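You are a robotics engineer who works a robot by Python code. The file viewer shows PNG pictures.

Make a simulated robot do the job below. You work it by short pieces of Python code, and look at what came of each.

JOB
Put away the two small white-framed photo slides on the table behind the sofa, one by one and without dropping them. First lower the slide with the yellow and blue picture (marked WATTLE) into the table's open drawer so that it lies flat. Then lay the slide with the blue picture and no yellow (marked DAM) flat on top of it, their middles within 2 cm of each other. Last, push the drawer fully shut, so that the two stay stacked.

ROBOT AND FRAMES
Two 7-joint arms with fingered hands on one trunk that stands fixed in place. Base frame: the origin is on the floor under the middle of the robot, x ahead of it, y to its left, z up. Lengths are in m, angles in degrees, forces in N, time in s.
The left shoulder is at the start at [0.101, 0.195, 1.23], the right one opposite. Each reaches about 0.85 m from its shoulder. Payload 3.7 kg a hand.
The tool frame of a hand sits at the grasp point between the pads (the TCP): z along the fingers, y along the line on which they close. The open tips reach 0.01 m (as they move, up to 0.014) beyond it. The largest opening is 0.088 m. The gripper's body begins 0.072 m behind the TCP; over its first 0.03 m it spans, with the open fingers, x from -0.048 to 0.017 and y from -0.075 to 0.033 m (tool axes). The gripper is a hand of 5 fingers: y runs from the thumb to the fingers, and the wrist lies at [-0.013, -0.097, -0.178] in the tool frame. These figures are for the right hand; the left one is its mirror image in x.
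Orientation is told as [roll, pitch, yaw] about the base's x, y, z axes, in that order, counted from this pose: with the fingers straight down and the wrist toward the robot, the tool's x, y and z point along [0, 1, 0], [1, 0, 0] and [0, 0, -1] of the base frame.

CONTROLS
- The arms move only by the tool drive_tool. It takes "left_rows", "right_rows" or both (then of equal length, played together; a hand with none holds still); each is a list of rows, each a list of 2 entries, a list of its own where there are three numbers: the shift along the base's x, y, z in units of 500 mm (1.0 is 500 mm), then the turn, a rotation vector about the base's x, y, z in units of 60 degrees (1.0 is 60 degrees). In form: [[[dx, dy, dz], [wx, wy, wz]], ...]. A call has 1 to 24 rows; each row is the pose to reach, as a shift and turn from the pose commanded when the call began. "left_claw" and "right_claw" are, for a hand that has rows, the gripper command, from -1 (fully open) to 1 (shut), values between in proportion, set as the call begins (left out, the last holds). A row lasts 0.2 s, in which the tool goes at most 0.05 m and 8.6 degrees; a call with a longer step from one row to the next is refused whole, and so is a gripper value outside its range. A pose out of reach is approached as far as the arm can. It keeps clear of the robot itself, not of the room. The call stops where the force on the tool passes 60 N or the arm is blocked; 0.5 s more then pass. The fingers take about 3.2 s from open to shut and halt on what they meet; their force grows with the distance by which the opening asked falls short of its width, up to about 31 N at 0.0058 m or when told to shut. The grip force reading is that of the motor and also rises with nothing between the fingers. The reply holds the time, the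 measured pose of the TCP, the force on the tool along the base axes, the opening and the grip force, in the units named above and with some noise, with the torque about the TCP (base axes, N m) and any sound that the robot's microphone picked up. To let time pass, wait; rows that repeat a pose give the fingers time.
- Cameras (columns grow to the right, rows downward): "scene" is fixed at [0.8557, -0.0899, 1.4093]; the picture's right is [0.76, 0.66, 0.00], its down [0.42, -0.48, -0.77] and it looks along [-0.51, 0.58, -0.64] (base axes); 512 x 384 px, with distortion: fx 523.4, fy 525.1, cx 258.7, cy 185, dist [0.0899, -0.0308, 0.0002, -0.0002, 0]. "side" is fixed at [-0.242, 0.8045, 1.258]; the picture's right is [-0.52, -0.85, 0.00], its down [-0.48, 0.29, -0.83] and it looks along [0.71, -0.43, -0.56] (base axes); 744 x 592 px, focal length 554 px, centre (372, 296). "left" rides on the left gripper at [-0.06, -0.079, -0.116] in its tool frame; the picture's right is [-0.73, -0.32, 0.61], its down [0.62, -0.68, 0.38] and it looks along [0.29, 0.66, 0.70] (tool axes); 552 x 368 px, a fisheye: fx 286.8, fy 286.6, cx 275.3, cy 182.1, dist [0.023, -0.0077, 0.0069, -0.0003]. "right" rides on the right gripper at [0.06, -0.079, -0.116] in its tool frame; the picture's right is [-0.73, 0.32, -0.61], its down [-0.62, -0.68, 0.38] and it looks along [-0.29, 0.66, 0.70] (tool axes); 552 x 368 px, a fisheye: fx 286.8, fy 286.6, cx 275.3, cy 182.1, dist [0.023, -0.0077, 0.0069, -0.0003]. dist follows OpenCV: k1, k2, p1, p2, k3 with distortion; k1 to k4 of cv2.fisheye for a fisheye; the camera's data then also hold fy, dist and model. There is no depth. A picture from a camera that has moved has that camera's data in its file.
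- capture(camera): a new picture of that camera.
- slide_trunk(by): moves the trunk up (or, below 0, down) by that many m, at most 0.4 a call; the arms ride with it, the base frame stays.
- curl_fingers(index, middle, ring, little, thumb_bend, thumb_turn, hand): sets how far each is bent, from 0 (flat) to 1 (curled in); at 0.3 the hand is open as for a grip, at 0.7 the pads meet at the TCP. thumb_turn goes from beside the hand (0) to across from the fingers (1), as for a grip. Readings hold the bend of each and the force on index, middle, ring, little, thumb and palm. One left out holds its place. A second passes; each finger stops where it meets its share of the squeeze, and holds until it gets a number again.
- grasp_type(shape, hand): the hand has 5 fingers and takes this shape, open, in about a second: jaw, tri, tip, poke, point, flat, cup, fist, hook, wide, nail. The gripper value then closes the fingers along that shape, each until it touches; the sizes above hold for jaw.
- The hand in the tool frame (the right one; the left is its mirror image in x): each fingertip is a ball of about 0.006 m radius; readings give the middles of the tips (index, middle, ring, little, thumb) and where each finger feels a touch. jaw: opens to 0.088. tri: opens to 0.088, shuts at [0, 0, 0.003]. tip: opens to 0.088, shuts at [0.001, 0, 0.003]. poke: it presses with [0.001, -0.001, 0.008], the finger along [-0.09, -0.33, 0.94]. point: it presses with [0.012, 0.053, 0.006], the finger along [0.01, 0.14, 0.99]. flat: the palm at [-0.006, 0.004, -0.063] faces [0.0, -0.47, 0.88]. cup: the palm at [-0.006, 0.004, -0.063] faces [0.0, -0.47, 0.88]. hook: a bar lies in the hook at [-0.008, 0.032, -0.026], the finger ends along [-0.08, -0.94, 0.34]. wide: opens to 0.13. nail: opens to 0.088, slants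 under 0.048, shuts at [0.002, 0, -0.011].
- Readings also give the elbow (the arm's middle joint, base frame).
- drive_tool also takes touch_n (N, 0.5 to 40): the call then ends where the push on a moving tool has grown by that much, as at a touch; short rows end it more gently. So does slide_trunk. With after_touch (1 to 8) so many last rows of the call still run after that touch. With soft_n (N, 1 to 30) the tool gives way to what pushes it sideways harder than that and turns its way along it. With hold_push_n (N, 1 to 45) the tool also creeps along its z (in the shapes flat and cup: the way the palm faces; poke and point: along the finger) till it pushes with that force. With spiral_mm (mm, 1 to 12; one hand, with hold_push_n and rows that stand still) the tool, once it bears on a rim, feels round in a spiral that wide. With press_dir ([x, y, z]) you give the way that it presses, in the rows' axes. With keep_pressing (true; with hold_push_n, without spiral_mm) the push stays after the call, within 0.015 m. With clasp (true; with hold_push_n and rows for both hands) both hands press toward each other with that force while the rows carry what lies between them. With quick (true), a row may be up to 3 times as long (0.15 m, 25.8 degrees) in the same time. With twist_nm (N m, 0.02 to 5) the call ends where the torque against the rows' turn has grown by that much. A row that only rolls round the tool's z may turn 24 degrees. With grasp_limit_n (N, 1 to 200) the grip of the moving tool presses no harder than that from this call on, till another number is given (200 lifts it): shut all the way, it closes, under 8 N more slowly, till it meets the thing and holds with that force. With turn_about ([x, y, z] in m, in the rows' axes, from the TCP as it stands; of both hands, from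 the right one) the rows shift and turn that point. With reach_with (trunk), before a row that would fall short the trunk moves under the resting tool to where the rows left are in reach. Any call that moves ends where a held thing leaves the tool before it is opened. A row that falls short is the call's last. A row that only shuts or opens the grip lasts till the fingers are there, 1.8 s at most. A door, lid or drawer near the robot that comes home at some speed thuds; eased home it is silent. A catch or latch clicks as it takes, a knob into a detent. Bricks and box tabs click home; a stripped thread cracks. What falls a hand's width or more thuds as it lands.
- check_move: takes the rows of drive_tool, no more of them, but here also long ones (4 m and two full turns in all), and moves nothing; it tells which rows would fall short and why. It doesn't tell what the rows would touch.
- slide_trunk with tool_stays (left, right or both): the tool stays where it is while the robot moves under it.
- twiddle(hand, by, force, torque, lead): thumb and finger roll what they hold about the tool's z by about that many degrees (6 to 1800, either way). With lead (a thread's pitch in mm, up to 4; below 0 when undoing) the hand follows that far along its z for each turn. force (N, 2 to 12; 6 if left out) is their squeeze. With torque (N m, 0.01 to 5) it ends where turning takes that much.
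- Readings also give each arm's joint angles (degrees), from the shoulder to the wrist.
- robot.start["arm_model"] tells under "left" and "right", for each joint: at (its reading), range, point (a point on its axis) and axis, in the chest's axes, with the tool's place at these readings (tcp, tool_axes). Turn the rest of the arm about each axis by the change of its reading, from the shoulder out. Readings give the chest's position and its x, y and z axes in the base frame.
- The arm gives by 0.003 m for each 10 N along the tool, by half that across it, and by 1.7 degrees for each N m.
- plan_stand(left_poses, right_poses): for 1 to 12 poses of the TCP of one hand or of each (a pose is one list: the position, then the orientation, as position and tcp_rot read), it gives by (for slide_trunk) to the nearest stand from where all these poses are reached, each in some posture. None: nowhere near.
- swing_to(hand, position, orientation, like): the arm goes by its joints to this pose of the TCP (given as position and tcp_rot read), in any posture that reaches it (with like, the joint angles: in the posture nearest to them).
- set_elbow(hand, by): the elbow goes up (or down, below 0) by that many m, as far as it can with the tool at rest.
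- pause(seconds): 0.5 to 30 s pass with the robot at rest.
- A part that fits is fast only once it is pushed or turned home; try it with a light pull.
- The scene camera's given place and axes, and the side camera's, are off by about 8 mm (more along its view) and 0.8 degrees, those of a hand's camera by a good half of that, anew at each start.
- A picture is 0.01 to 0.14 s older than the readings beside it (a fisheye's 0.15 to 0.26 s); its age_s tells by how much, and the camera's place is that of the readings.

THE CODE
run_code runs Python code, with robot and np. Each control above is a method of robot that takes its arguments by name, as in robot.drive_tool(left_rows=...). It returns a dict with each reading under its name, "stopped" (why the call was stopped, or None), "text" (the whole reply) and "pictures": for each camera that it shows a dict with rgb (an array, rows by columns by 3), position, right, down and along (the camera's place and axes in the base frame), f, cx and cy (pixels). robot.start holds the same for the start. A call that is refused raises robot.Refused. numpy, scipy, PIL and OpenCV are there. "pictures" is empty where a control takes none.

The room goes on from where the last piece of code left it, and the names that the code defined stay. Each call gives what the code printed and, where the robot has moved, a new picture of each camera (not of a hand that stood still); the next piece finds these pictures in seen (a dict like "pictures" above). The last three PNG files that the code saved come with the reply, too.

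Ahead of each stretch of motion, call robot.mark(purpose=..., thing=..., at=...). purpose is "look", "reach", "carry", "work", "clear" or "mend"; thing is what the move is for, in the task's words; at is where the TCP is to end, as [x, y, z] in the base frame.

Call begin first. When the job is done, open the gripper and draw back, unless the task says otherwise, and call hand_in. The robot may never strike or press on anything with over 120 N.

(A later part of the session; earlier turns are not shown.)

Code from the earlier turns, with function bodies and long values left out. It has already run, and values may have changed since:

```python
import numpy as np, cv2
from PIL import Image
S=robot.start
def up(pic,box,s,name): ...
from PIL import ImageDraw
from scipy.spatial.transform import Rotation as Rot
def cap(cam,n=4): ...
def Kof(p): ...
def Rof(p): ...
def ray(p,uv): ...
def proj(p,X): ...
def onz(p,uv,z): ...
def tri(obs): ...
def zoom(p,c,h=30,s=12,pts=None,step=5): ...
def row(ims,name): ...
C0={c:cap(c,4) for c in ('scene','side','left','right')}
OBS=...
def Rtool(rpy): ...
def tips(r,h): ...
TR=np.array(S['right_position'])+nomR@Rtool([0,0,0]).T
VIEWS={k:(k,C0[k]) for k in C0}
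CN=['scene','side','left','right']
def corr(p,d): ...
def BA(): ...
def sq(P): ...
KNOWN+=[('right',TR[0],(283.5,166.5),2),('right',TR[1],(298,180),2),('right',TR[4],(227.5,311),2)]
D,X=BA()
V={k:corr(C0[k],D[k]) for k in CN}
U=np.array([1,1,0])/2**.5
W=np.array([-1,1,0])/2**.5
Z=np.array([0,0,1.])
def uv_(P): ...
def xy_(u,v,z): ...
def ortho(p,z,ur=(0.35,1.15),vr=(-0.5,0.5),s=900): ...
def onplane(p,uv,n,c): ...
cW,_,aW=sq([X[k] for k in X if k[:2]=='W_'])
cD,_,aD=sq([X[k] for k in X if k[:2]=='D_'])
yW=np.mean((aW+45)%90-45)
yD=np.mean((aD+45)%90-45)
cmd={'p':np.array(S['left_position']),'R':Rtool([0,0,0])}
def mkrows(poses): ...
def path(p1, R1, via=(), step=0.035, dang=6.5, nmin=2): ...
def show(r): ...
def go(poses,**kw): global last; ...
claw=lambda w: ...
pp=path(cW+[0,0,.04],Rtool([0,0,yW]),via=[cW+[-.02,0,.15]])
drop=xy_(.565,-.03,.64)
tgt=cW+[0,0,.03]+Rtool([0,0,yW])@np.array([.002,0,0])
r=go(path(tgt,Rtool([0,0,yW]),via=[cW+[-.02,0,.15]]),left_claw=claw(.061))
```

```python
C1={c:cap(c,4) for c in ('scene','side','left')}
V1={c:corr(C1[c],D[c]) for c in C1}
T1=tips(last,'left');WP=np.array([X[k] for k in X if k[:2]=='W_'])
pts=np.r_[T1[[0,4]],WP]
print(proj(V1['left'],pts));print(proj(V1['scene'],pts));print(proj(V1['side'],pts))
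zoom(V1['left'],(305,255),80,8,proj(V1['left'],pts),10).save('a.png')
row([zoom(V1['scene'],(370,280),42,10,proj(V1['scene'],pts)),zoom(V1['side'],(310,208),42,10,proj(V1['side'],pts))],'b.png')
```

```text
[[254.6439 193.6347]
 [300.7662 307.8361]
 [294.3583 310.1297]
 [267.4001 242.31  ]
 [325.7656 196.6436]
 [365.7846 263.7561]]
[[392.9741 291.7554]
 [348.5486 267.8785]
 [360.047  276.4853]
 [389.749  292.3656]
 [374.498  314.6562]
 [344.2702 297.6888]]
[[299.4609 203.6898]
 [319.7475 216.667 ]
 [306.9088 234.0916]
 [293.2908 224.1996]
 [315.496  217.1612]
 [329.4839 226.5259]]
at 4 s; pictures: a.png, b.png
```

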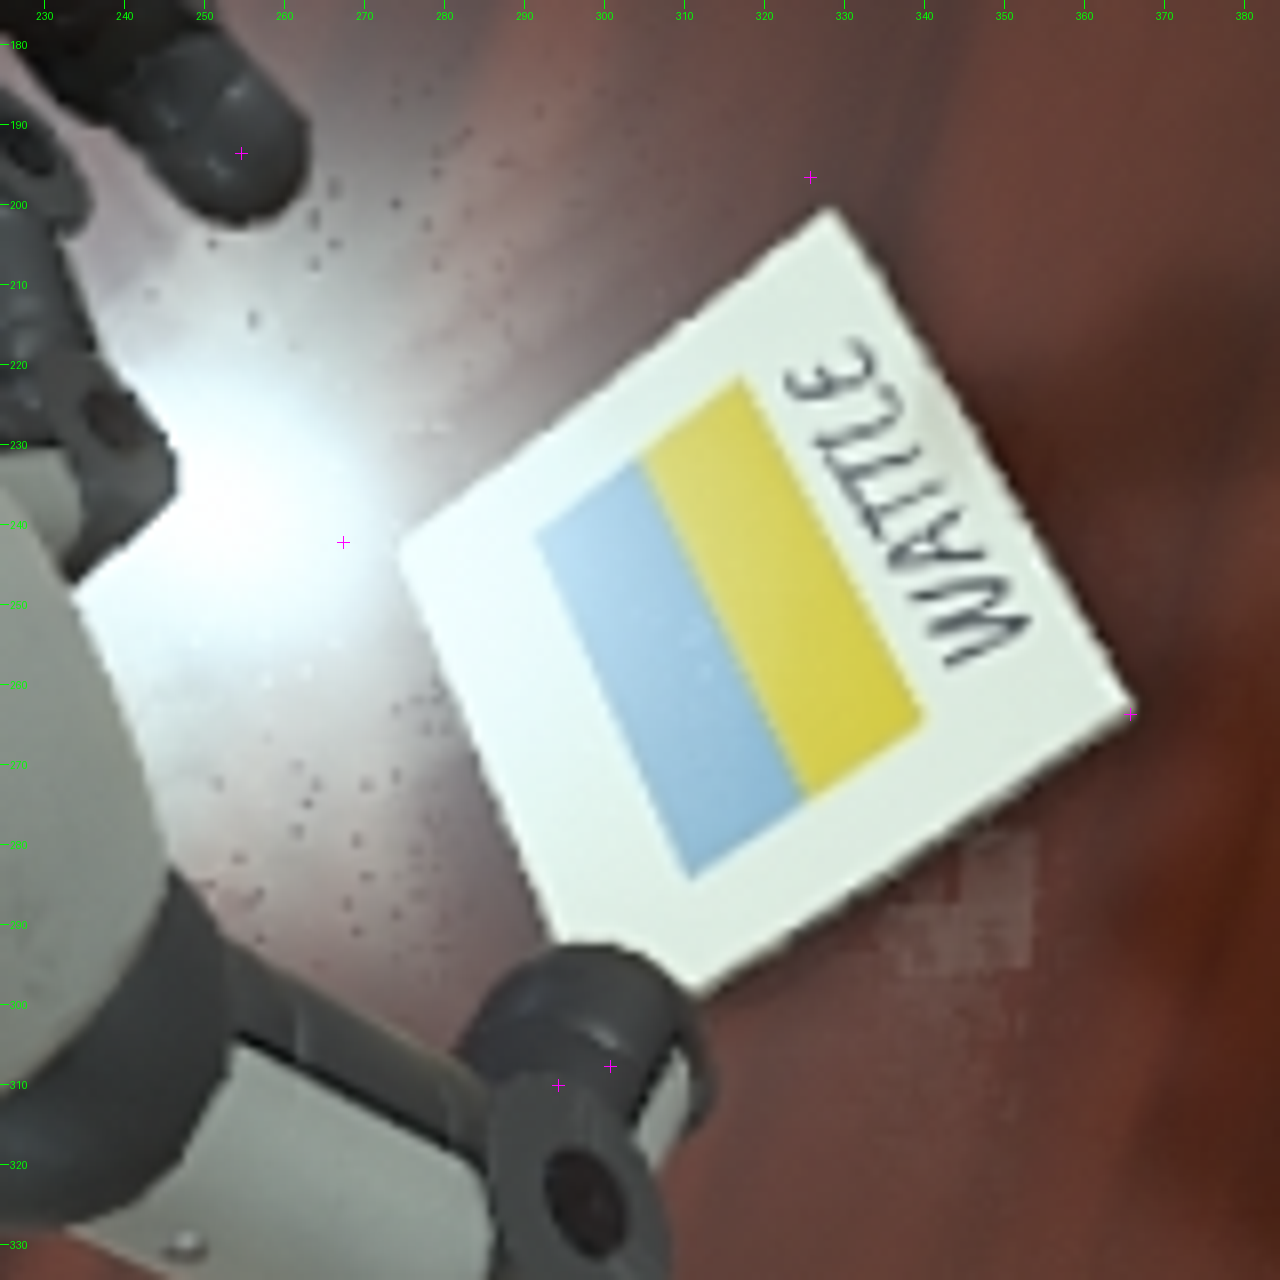

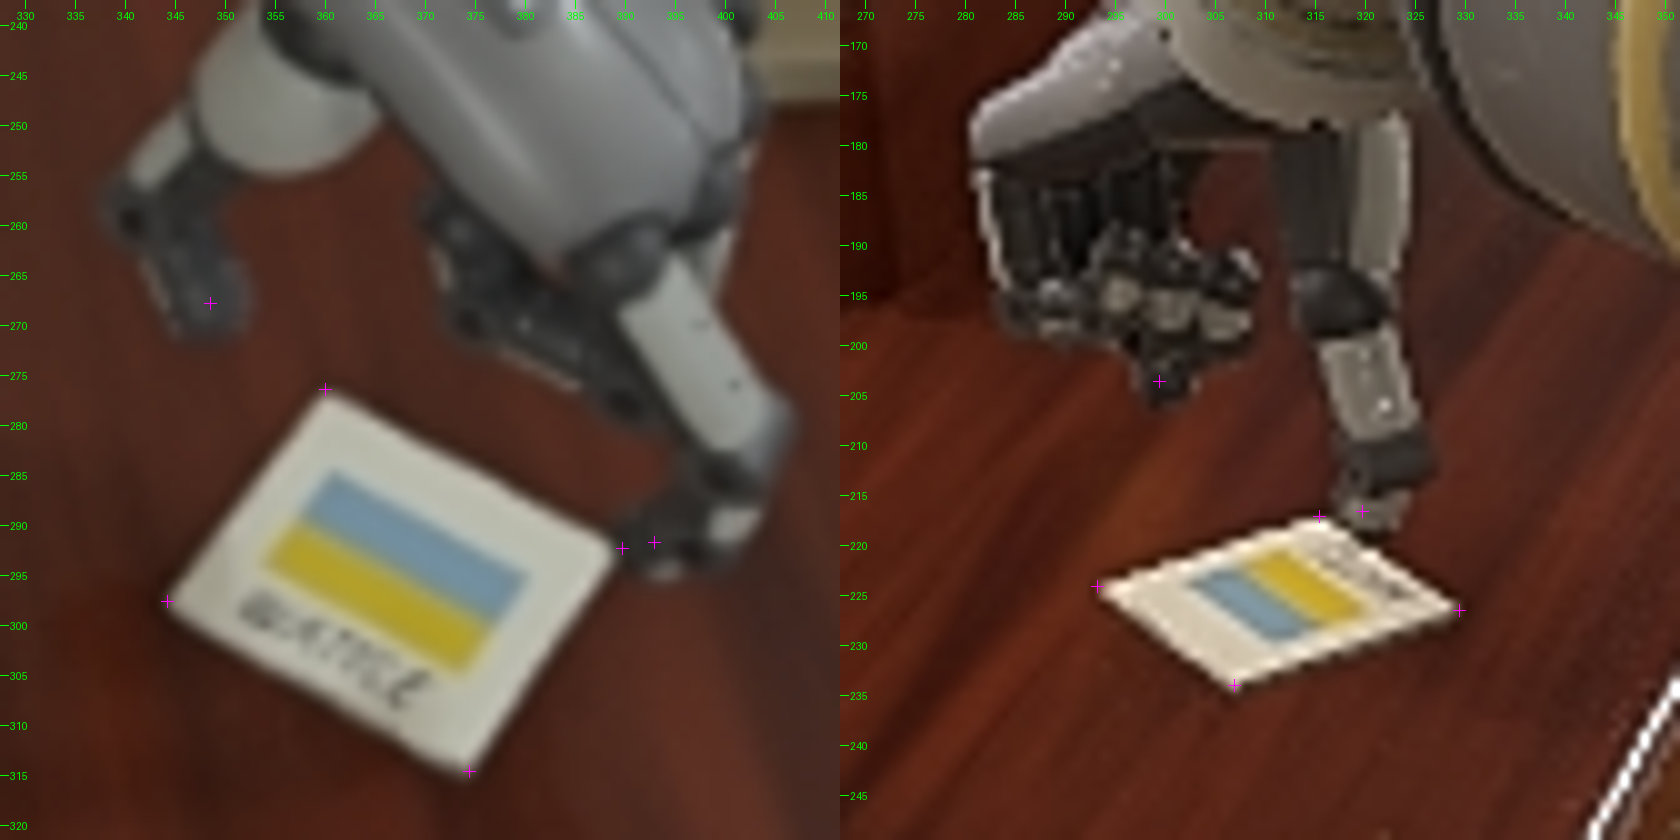

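```python
for c in C1: VIEWS[c+'1']=(c,C1[c])
# bright corners bloom in the far views: pull them in by about half a pixel
for pre in('W_','D_'):
    ks=[k for k in OBS if k[:2]==pre]
    for c,sh in(('scene',.6),('side',.6),('left',.6)):
        if all(c in OBS[k] for k in ks):
            m=np.mean([OBS[k][c] for k in ks],0)
            for k in ks:
                d=np.array(OBS[k][c])-m;OBS[k][c]=tuple(m+d*(1-sh/np.linalg.norm(d)))
OBS['W_TR']['left1']=(274.3,242.8);OBS['W_BR']['left1']=(328.3,200);OBS['W_BL']['left1']=(366.5,262.3)
KNOWN+=[('left1',T1[0],(254.6,194.2),1),('left1',T1[4],(298.5,307),1.5),('scene1',T1[0],(393.7,291.2),1),('scene1',T1[4],(348.3,267.7),.8),('side1',T1[0],(299.8,203.2),.7),('side1',T1[4],(320.3,215.8),.8)]
D,X=BA()
print(sq([X[k] for k in X if k[:2]=='W_']));print(sq([X[k] for k in X if k[:2]=='D_']))
V1={c:corr(C1[c],D[c]) for c in C1}
for z in(.764,.762,.760,.758):
    Q=onz(V1['left'],[(274.3,242.8),(328.3,200),(366.5,262.3)],z);Pq=onz(V1['left'],[(291.2,241.3),(317,221.2),(340.2,264),(310.8,284.5)],z)
    print(z,(Q[0]+Q[2])/2,np.linalg.norm(np.diff(Q,axis=0),axis=1),sq(Pq))
```

```text
cost 73.73189131995669 103
scene [ -3.2132  -6.4512 -12.7103] [-1.3091 -0.5826 -0.0997]
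side [-3.3011 -4.2648 -1.2754] [-0.4533  0.7287  0.2724]
left [-0.435  -3.8656  1.612 ] [-0.0186  0.3566  0.0983]
right [ 3.4611 -0.1898 -6.6683] [-0.4629 -0.0623 -0.6155]
W_TL [0.6181 0.4143 0.7617] [0.875  0.7718 0.7553]
W_TR [0.6671 0.4173 0.7615] [0.5846 0.5935 0.749 ]
W_BR [0.6713 0.3691 0.7616] [0.5957 0.4848 0.7508]
W_BL [0.6228 0.3645 0.7617] [0.4965 0.4602 0.7517]
D_A [0.4589 0.6086 0.7617] [1.2621 1.1172 0.7607]
D_B [0.5074 0.5971 0.7616] [1.2318 1.1226 0.7616]
D_C [0.4965 0.5498 0.7616] [1.1971 1.0888 0.7586]
D_D [0.4479 0.5606 0.7616] [1.2286 1.0876 0.7576]
FLo [0.0485 0.5677 0.7268] [1.4572 1.293  1.0833]
FLi [0.06   0.5796 0.7267] [1.4551 1.2772 1.0815]
FRo [0.4818 0.1334 0.7268] [0.7994 0.7469 0.9916]
FRi [0.4938 0.1452 0.7266] [0.7911 0.7342 0.9887]
knob [0.2487 0.3345 0.6774] [0.962  0.898  1.3237]
(array([0.6448, 0.3913, 0.7616]), array([0.049 , 0.0484, 0.0487, 0.05  ]), array([   3.4403,  -85.0144, -174.6502,   95.3408]))
(array([0.4777, 0.579 , 0.7616]), array([0.0499, 0.0485, 0.0498, 0.0492]), array([ -13.375 , -102.9767,  167.4376,   77.114 ]))
0.764 [0.6436 0.3894 0.764 ] [0.0467 0.0473] (array([0.6441, 0.3903, 0.764 ]), array([0.0217, 0.0321, 0.0219, 0.0322]), array([ -84.3118, -175.0913,   95.9891,    4.6458]))
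0.762 [0.6445 0.3902 0.762 ] [0.0473 0.048 ] (array([0.645 , 0.3912, 0.762 ]), array([0.022 , 0.0325, 0.0221, 0.0326]), array([ -84.3118, -175.0913,   95.9891,    4.6458]))
0.76 [0.6454 0.3911 0.76  ] [0.0479 0.0486] (array([0.6459, 0.392 , 0.76  ]), array([0.0223, 0.033 , 0.0224, 0.0331]), array([ -84.3118, -175.0913,   95.9891,    4.6458]))
0.758 [0.6464 0.3919 0.758 ] [0.0485 0.0493] (array([0.6468, 0.3929, 0.758 ]), array([0.0226, 0.0334, 0.0227, 0.0335]), array([ -84.3118, -175.0913,   95.9891,    4.6458]))
at 4 s; pictures: none, as the robot has not moved
```

```python
RW=Rtool([0,0,5.0]);g=np.array([.6463,.3916])
poses=[(np.r_[g+(cmd['p'][:2]-g)*f,z],RW) for f,z in((.6,.789),(.3,.784),(.1,.779),(0,.774),(0,.770),(0,.767))]+[(np.r_[g,z],RW) for z in np.arange(.7655,.753,-.0012)]
r=go(poses,touch_n=2);show(r)
```

```text
stopped stopped in row 11 (left hand): the force on the tool changed by as much as was asked; the commanded pose now lies on the row's line, as far along as the tool got
time 6.6
left_position [0.647, 0.3903, 0.7644]
left_tcp_rot [-0.1, 0.0, 5.0]
left_wrist_force [-0.1, 1.0, 0.3]
left_ft_torque [-0.02, 0.0, 0.02]
left_gripper_width 0.0611
left_grip_force 0.0
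left_bend [0.45, 0.93, 0.95, 0.96, 0.38, 1.0]
left_finger forces [0.5, 0.1, 0.0, 0.1, 0.1, 0.0]
left_fingertips [[-0.0006, 0.0365, -0.0029], [0.0072, -0.003, -0.0396], [0.0212, -0.005, -0.046], [0.0311, -0.007, -0.0521], [0.0001, -0.0376, -0.0042]]
left_joint angles [33.5, 29.4, -8.5, 66.1, 30.1, -52.0, 0.3]
left_elbow [0.2461, 0.3532, 0.9735]
>> left_touch: [[-0.0031, 0.0381, 0.0046], -, -, -, -]
>> left joints allow a turn about the tool's z of: [50.0, -100.0]
>> stopped in row 11 (left hand): the force on the tool changed by as much as was asked; the commanded pose now lies on the row's line, as far along as the tool got
at 7 s; pictures: scene, left, side
```

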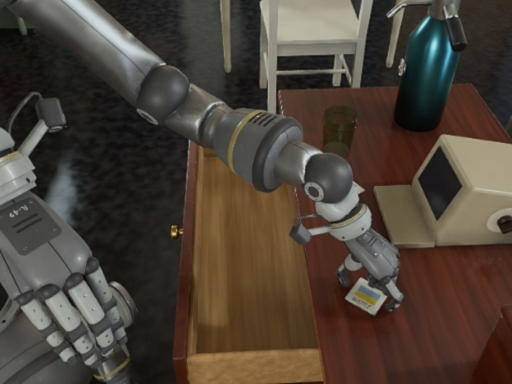

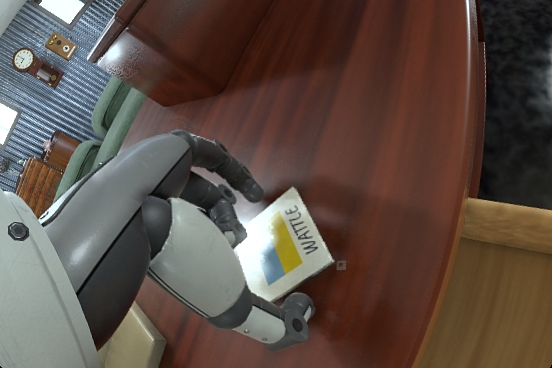

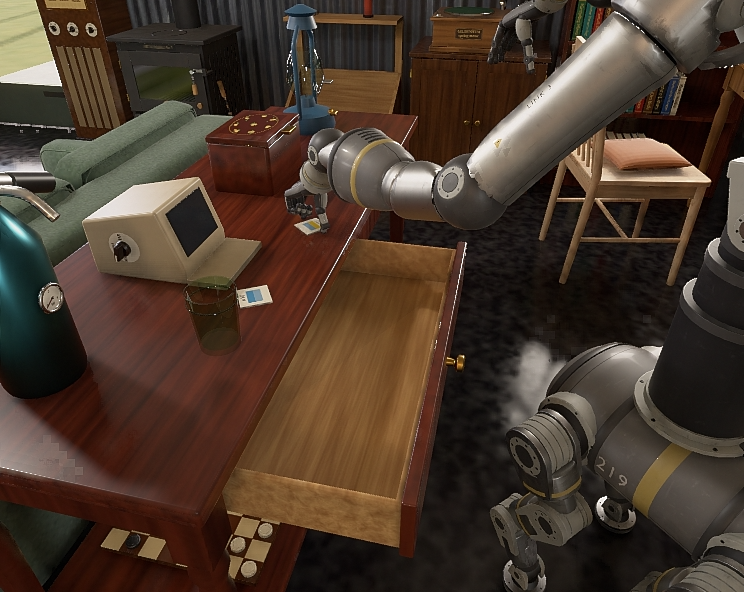

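```python
C2={c:cap(c,4) for c in ('scene','side','left')}
V2={c:corr(C2[c],D[c]) for c in C2}
T2=tips(last,'left');WP=np.array([X[k] for k in X if k[:2]=='W_'])
pts=np.r_[T2[[0,4]],WP]
zoom(V2['left'],(285,250),80,8,proj(V2['left'],pts),10).save('a.png')
row([zoom(V2['scene'],(370,290),42,10,proj(V2['scene'],pts)),zoom(V2['side'],(310,215),42,10,proj(V2['side'],pts))],'b.png')
```

```text
at 7 s; pictures: a.png, b.png
```

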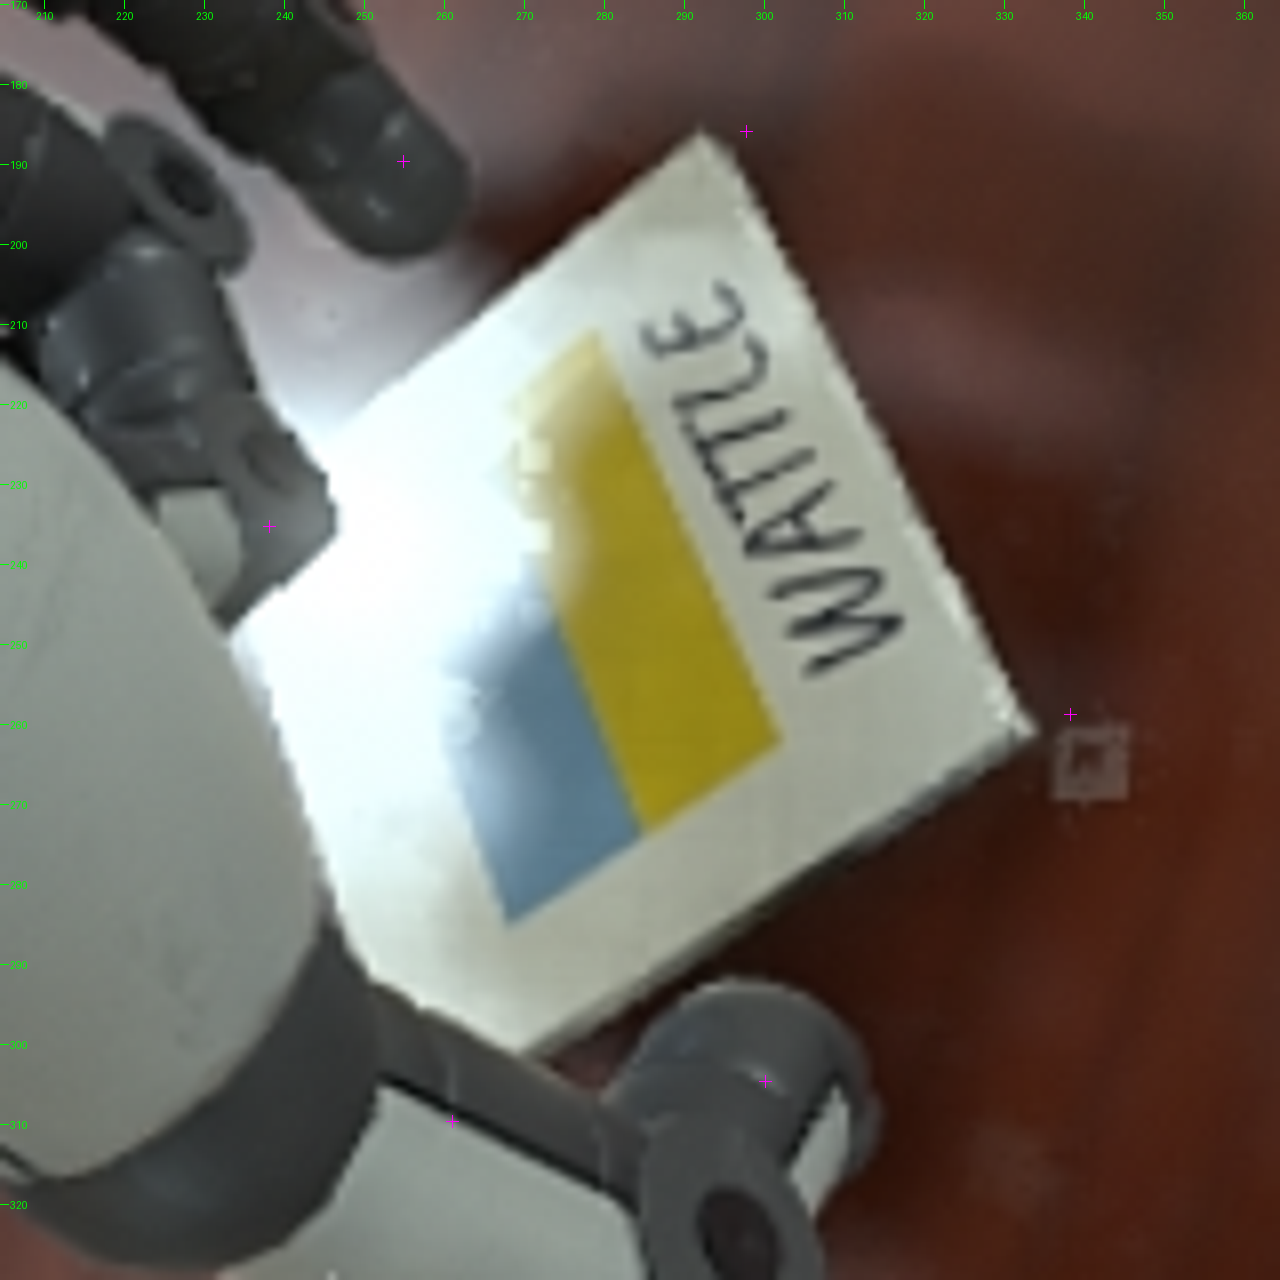

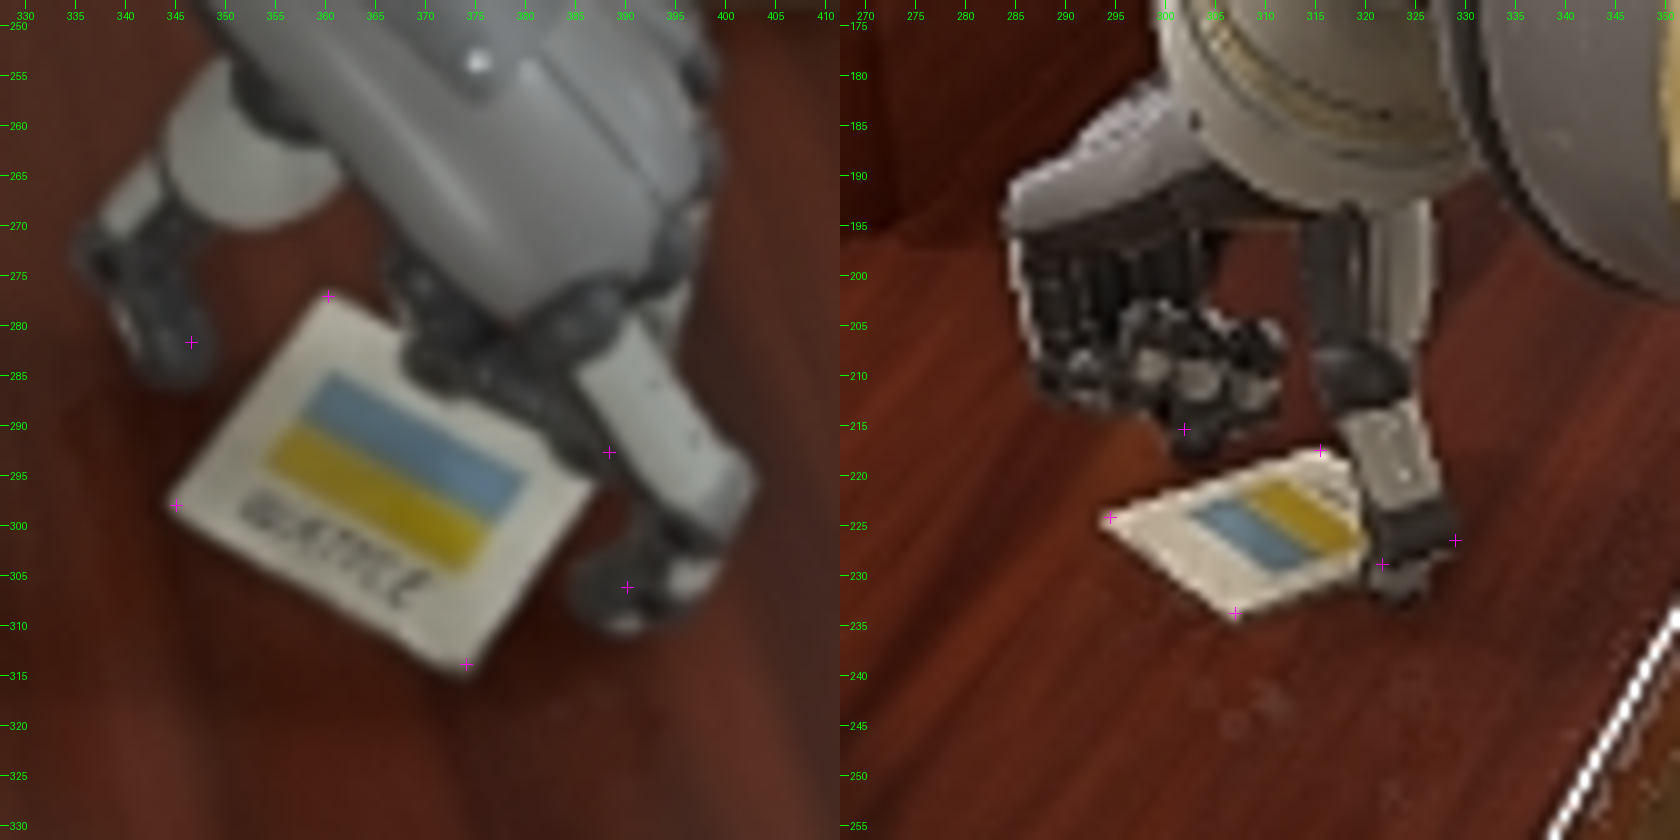

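```python
still=lambda n:[(cmd['p'].copy(),cmd['R'])]*n
r=go(still(4),hold_push_n=3,left_claw=claw(.0545),grasp_limit_n=5);show(r)
p=corr(r['pictures']['left'],D['left']) if 'left' in r['pictures'] else None
print(list(r['pictures']))
q=cap('left',2);zoom(q,(285,250),80,8,None,10).save('a.png')
```

```text
stopped None
time 8.1
left_position [0.6466, 0.3913, 0.7592]
left_tcp_rot [0.0, 0.1, 5.0]
left_wrist_force [0.4, 0.0, -0.9]
left_ft_torque [-0.02, -0.01, -0.01]
left_gripper_width 0.0551
left_grip_force 0.1
left_bend [0.5, 0.94, 0.96, 0.97, 0.38, 1.0]
left_finger forces [0.3, 0.0, 0.0, 0.0, 0.1, 0.0]
left_fingertips [[-0.0003, 0.0322, -0.0063], [0.0073, -0.0037, -0.0406], [0.0212, -0.0061, -0.0484], [0.0291, -0.0072, -0.0527], [0.0003, -0.0332, -0.0072]]
left_joint angles [33.6, 29.3, -8.6, 65.2, 30.1, -51.3, -0.1]
left_elbow [0.2488, 0.3543, 0.9716]
>> left_mean force: [0.46, -0.32, 0.73]
>> left joints allow a turn about the tool's z of: [50.0, -100.0]
[]
at 8 s; pictures: scene, left, side, a.png
```

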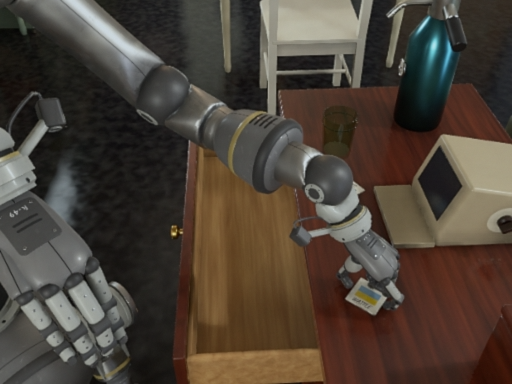

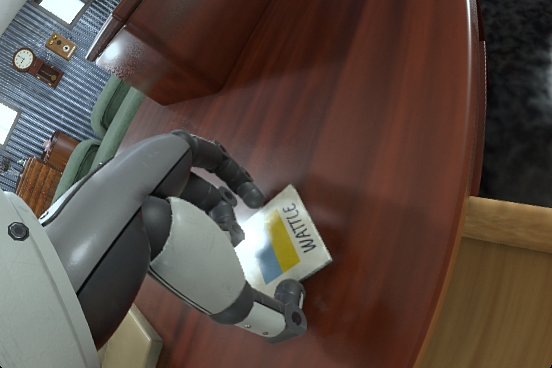

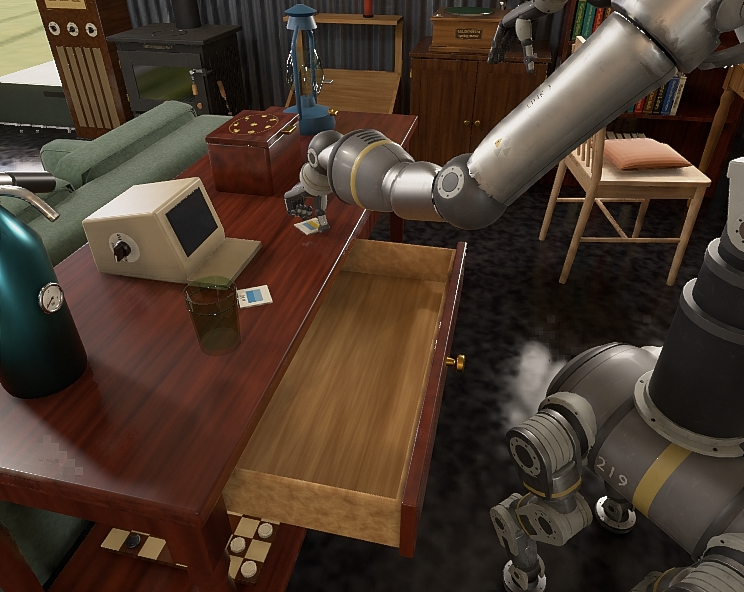

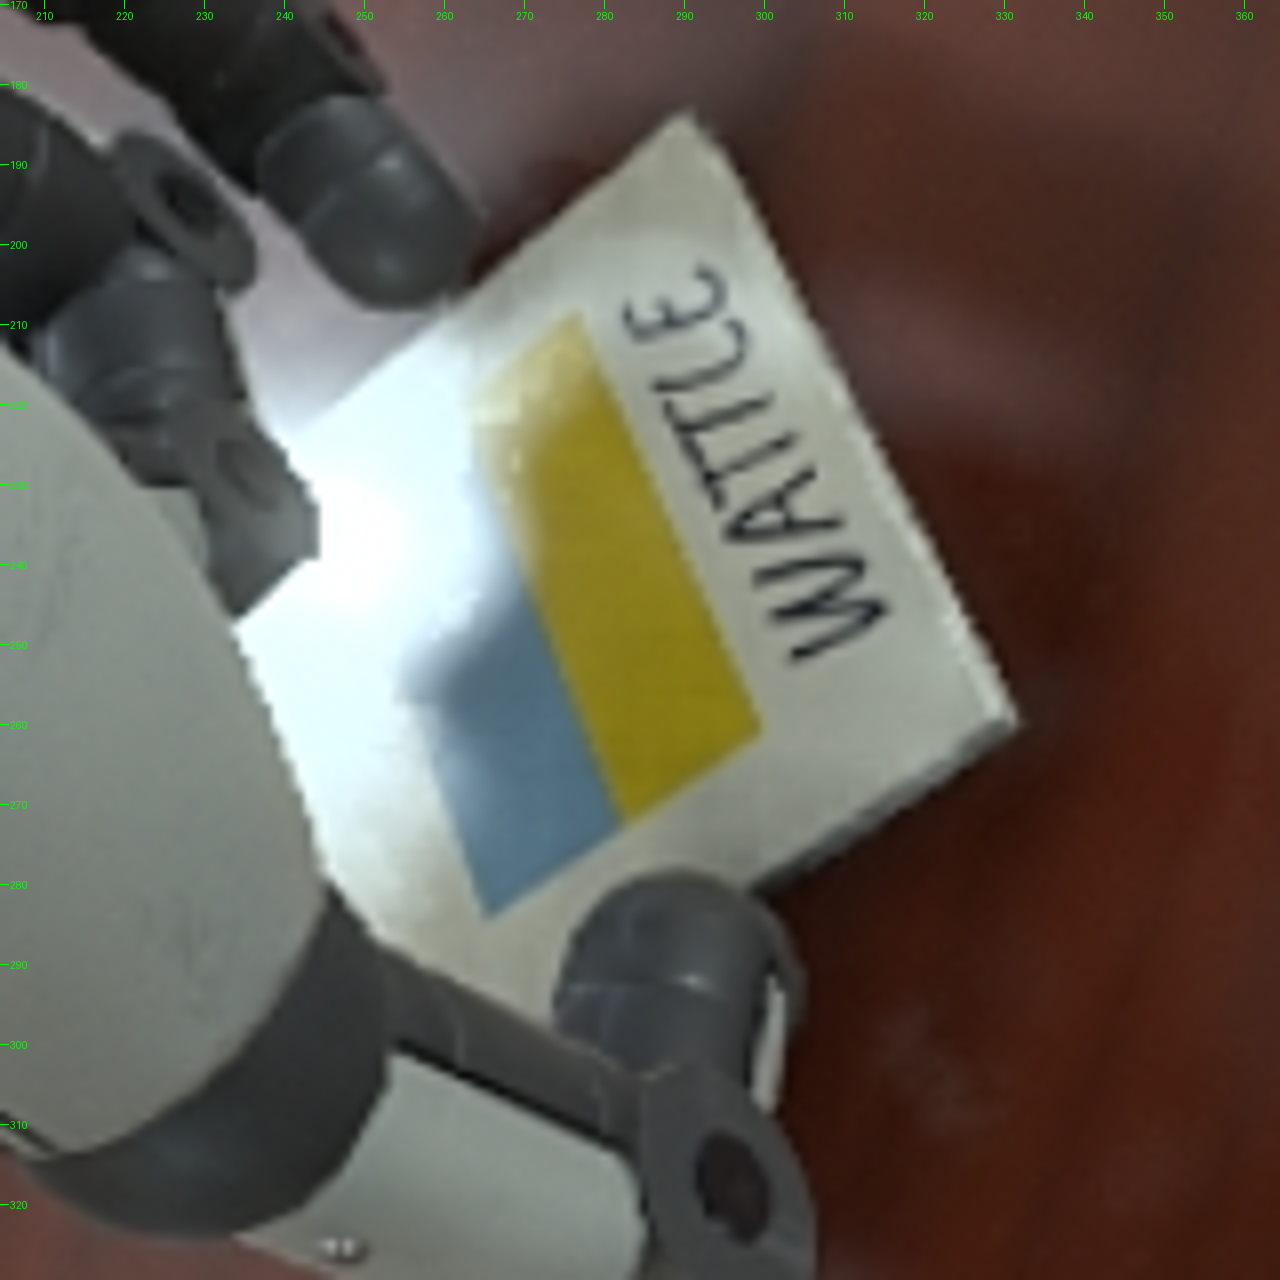

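```python
r=go(still(4),hold_push_n=3);show(r)
r=go(still(4),hold_push_n=3,left_claw=1,grasp_limit_n=5);show(r)
q=cap('left',2);zoom(q,(285,250),80,8,None,10).save('a.png')
row([zoom(cap('scene'),(370,290),42,10),zoom(cap('side'),(310,215),42,10)],'b.png')
```

```text
stopped None
time 9.3
left_position [0.6473, 0.3927, 0.7599]
left_tcp_rot [0.1, 0.0, 5.0]
left_wrist_force [0.3, 0.6, 3.5]
left_ft_torque [0.0, -0.1, 0.0]
left_gripper_width 0.0549
left_grip_force 0.1
left_bend [0.5, 0.93, 0.95, 0.96, 0.38, 1.0]
left_finger forces [3.2, 0.0, 0.0, 0.0, 0.5, 0.1]
left_fingertips [[0.0003, 0.0323, -0.008], [0.0072, -0.0029, -0.0405], [0.0212, -0.0054, -0.0473], [0.0312, -0.0076, -0.0524], [-0.0006, -0.0339, -0.0077]]
left_joint angles [33.7, 29.2, -8.6, 64.9, 30.2, -51.0, -0.2]
left_elbow [0.2443, 0.3544, 0.9736]
>> left_mean force: [-0.09, 0.06, 2.87]
>> left_touch: [[-0.0029, 0.0336, 0.0003], -, -, -, [0.0035, -0.0323, 0.0]]
>> left joints allow a turn about the tool's z of: [50.0, -100.0]
stopped None
time 13.0
left_position [0.6465, 0.391, 0.7572]
left_tcp_rot [0.0, 0.1, 5.0]
left_wrist_force [0.2, 0.3, 2.4]
left_ft_torque [-0.03, -0.04, 0.06]
left_gripper_width 0.0001
left_grip_force 4.3
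left_bend [0.76, 0.97, 0.98, 0.99, 0.54, 1.0]
left_finger forces [0.1, 0.0, 0.0, 0.1, 0.0, 0.0]
left_fingertips [[-0.0044, 0.0021, -0.0115], [0.0072, -0.0028, -0.044], [0.0216, -0.0057, -0.0493], [0.0302, -0.0072, -0.0553], [-0.0028, -0.0062, -0.0116]]
left_joint angles [33.7, 29.1, -8.7, 64.5, 30.2, -50.7, -0.3]
left_elbow [0.2443, 0.3544, 0.9736]
>> left_mean force: [0.08, 0.2, 2.23]
>> left joints allow a turn about the tool's z of: [50.0, -100.0]
at 13 s; pictures: scene, left, side, a.png, b.png
```

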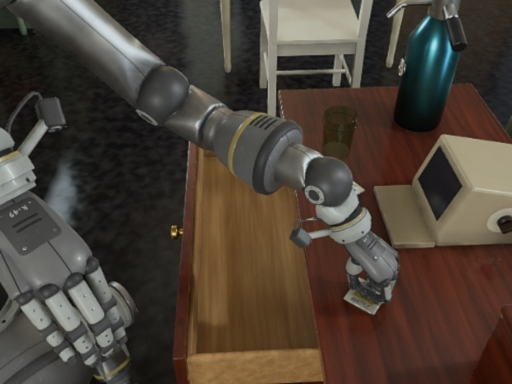

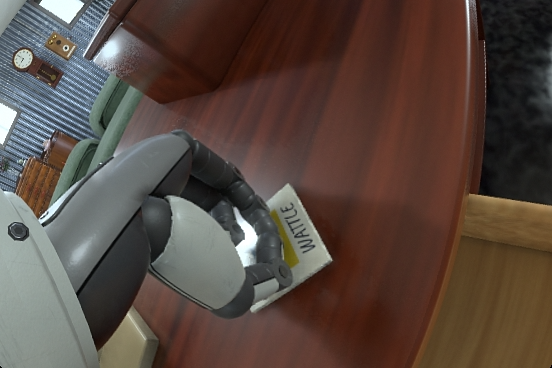

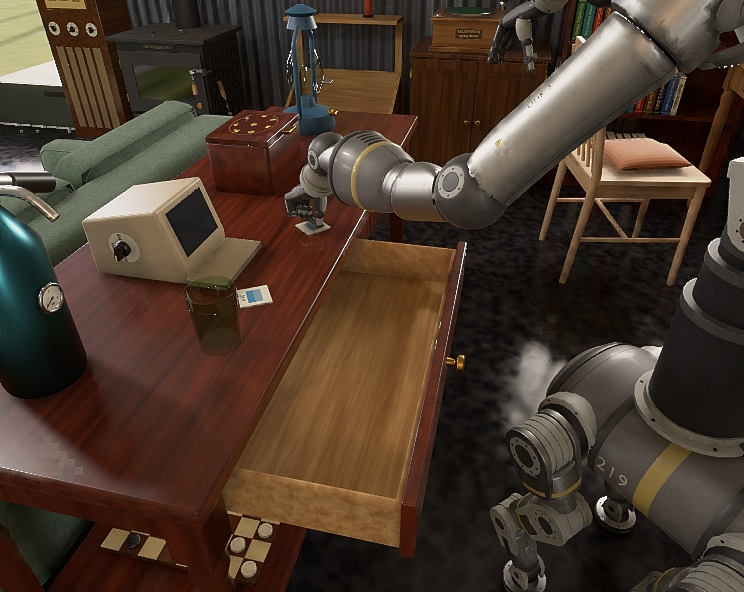

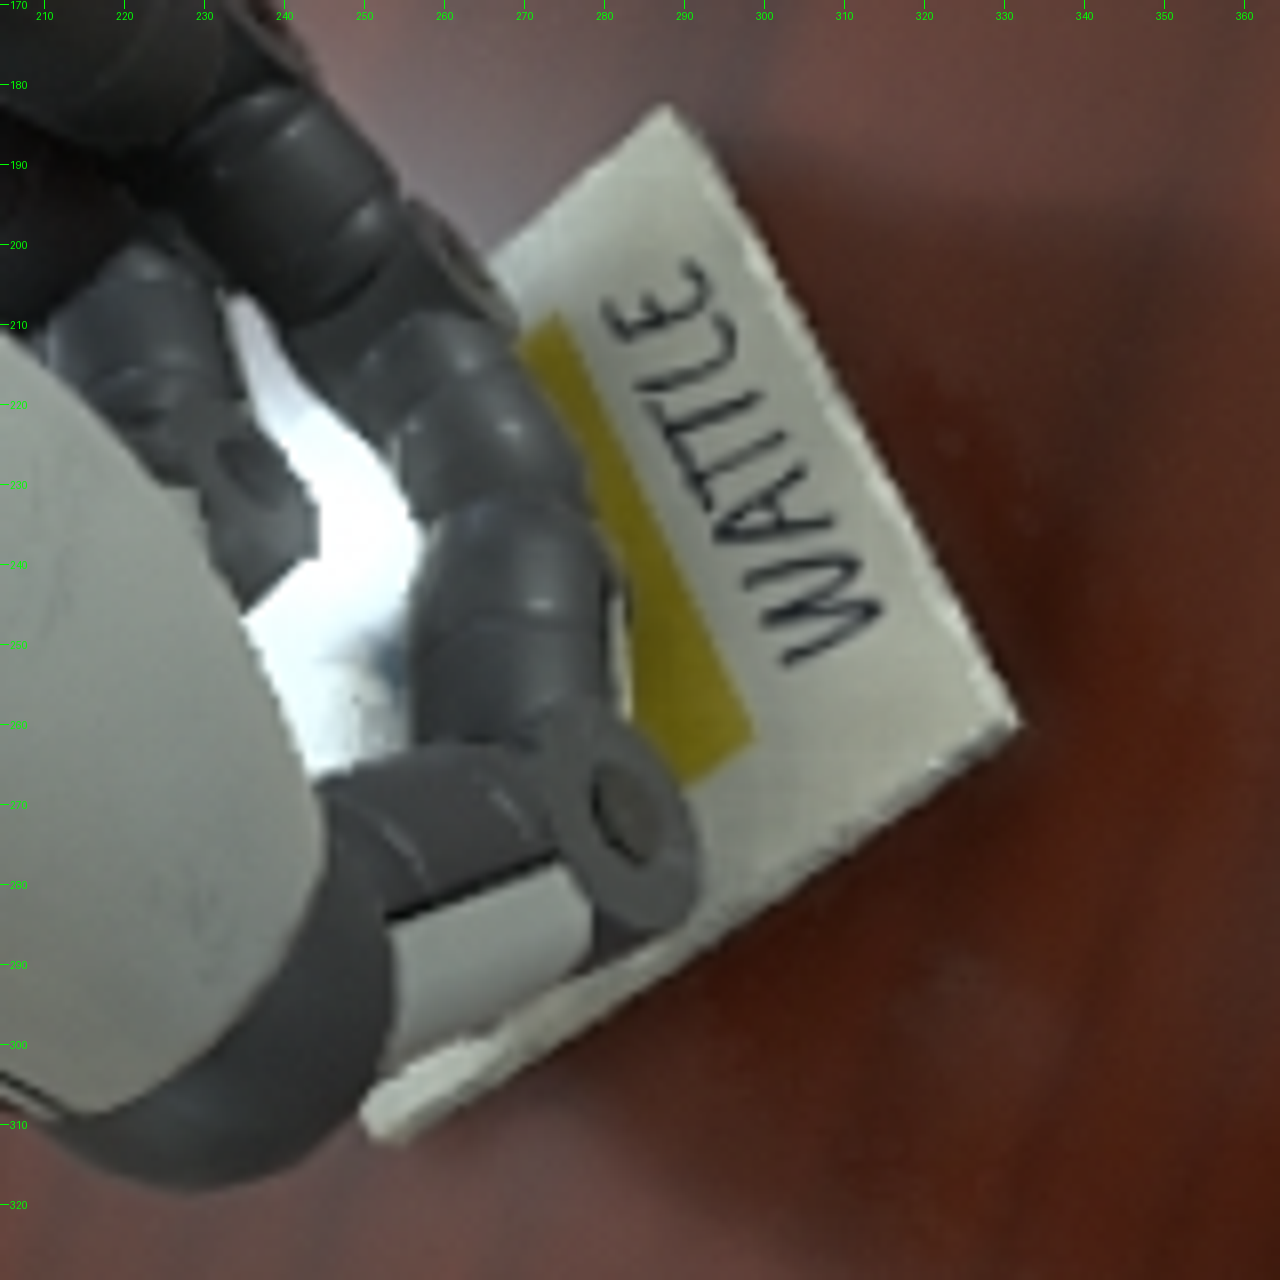

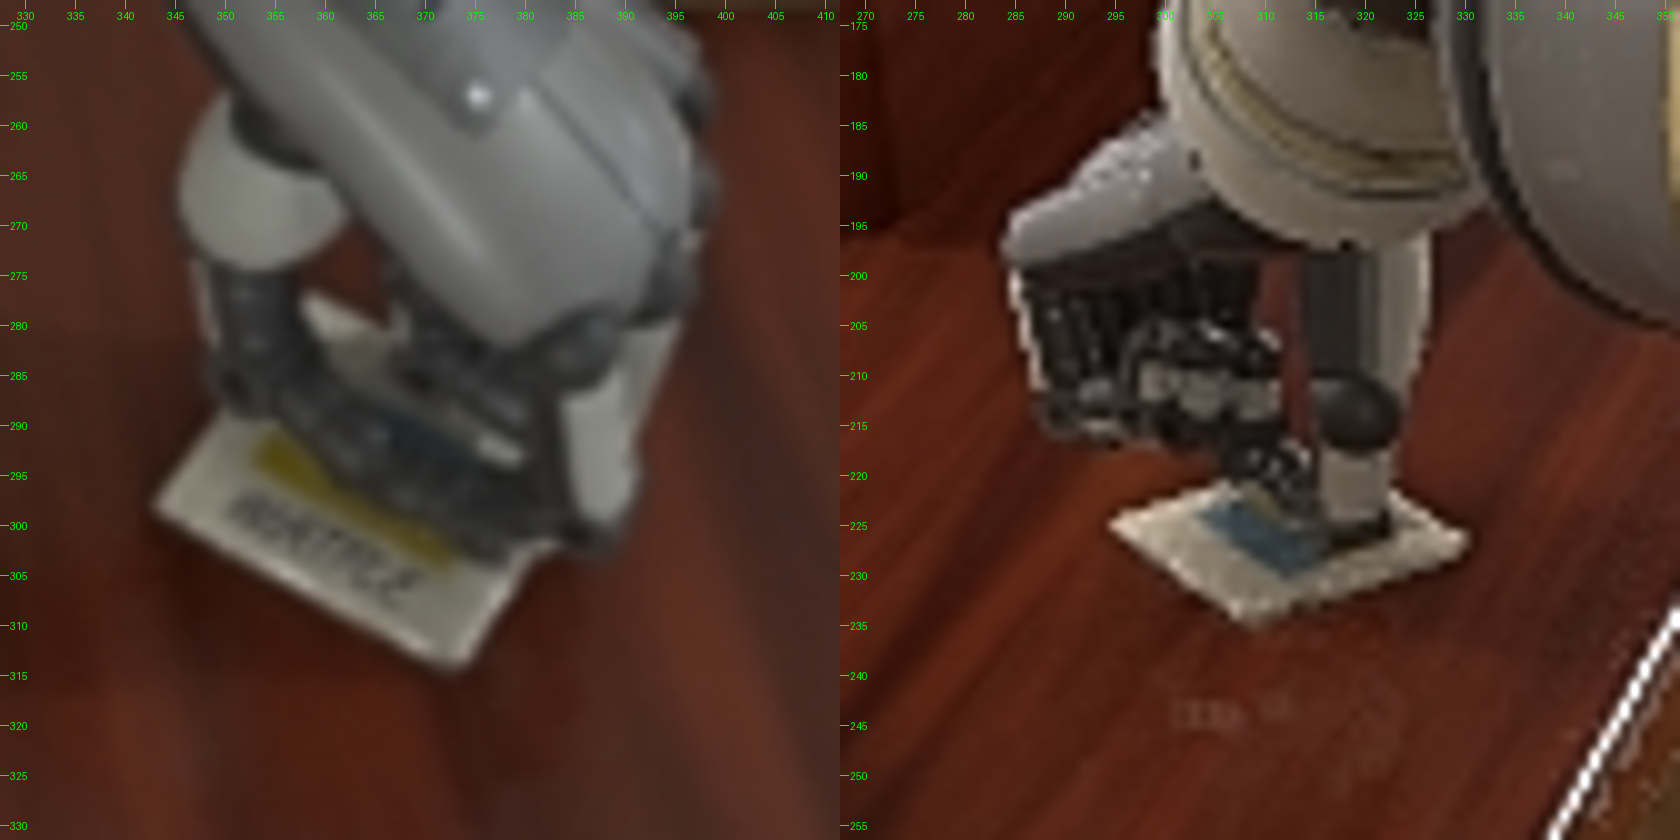

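```python
robot.mark(purpose='mend',thing='slide marked WATTLE',at=[.6455,.3915,.757])
p0=cmd['p'].copy()
r=go([(p0+[0,0,dz],RW) for dz in(.002,.003,.0035,.004,.0042,.0044,.0045,.0046,.0047)],left_claw=claw(.049));show(r)
C3={c:cap(c,4) for c in ('scene','side','left')}
# the hand camera in the tool frame
def intool(p,r):
    R=Rtool(r['left_tcp_rot']);q=dict(p);q['position']=R.T@(p['position']-np.array(r['left_position']))
    for k in('right','down','along'): q[k]=R.T@p[k]
    return q
LT=intool(C3['left'],r);print({k:LT[k] for k in('position','right','down','along')})
LT0=intool(C0['left'],S);print({k:LT0[k] for k in('position','right','down','along')})
zoom(C3['left'],(285,250),80,8,proj(corr(LT,D['left']),np.array(r['left_fingertips'])[[0,4]]),10).save('a.png')
row([zoom(C3['scene'],(370,290),42,10),zoom(C3['side'],(310,215),42,10)],'b.png')
```

```text
stopped None
time 15.0
left_position [0.6462, 0.3921, 0.7621]
left_tcp_rot [0.0, 0.2, 4.9]
left_wrist_force [-0.6, -0.2, -0.4]
left_ft_torque [0.01, 0.02, 0.01]
left_gripper_width 0.0492
left_grip_force 0.0
left_bend [0.54, 0.93, 0.95, 0.96, 0.38, 1.0]
left_finger forces [0.1, 0.0, 0.0, 0.1, 0.1, 0.0]
left_fingertips [[0.0002, 0.0291, -0.0092], [0.0067, -0.004, -0.0403], [0.0205, -0.0046, -0.0474], [0.0306, -0.0071, -0.0511], [-0.0003, -0.0307, -0.0114]]
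left_joint angles [33.5, 29.3, -8.5, 65.6, 30.1, -51.6, 0.1]
left_elbow [0.2443, 0.3548, 0.9723]
>> left joints allow a turn about the tool's z of: [50.0, -100.0]
{'position': array([-0.0617, -0.0787, -0.1162]), 'right': array([-0.7257, -0.3226,  0.6077]), 'down': array([ 0.6239, -0.681 ,  0.3836]), 'along': array([0.2901, 0.6575, 0.6953])}
{'position': array([-0.06  , -0.0786, -0.1165]), 'right': array([-0.7271, -0.3214,  0.6067]), 'down': array([ 0.622 , -0.6824,  0.384 ]), 'along': array([0.2905, 0.6565, 0.6962])}
at 15 s; pictures: scene, left, side, a.png, b.png
```

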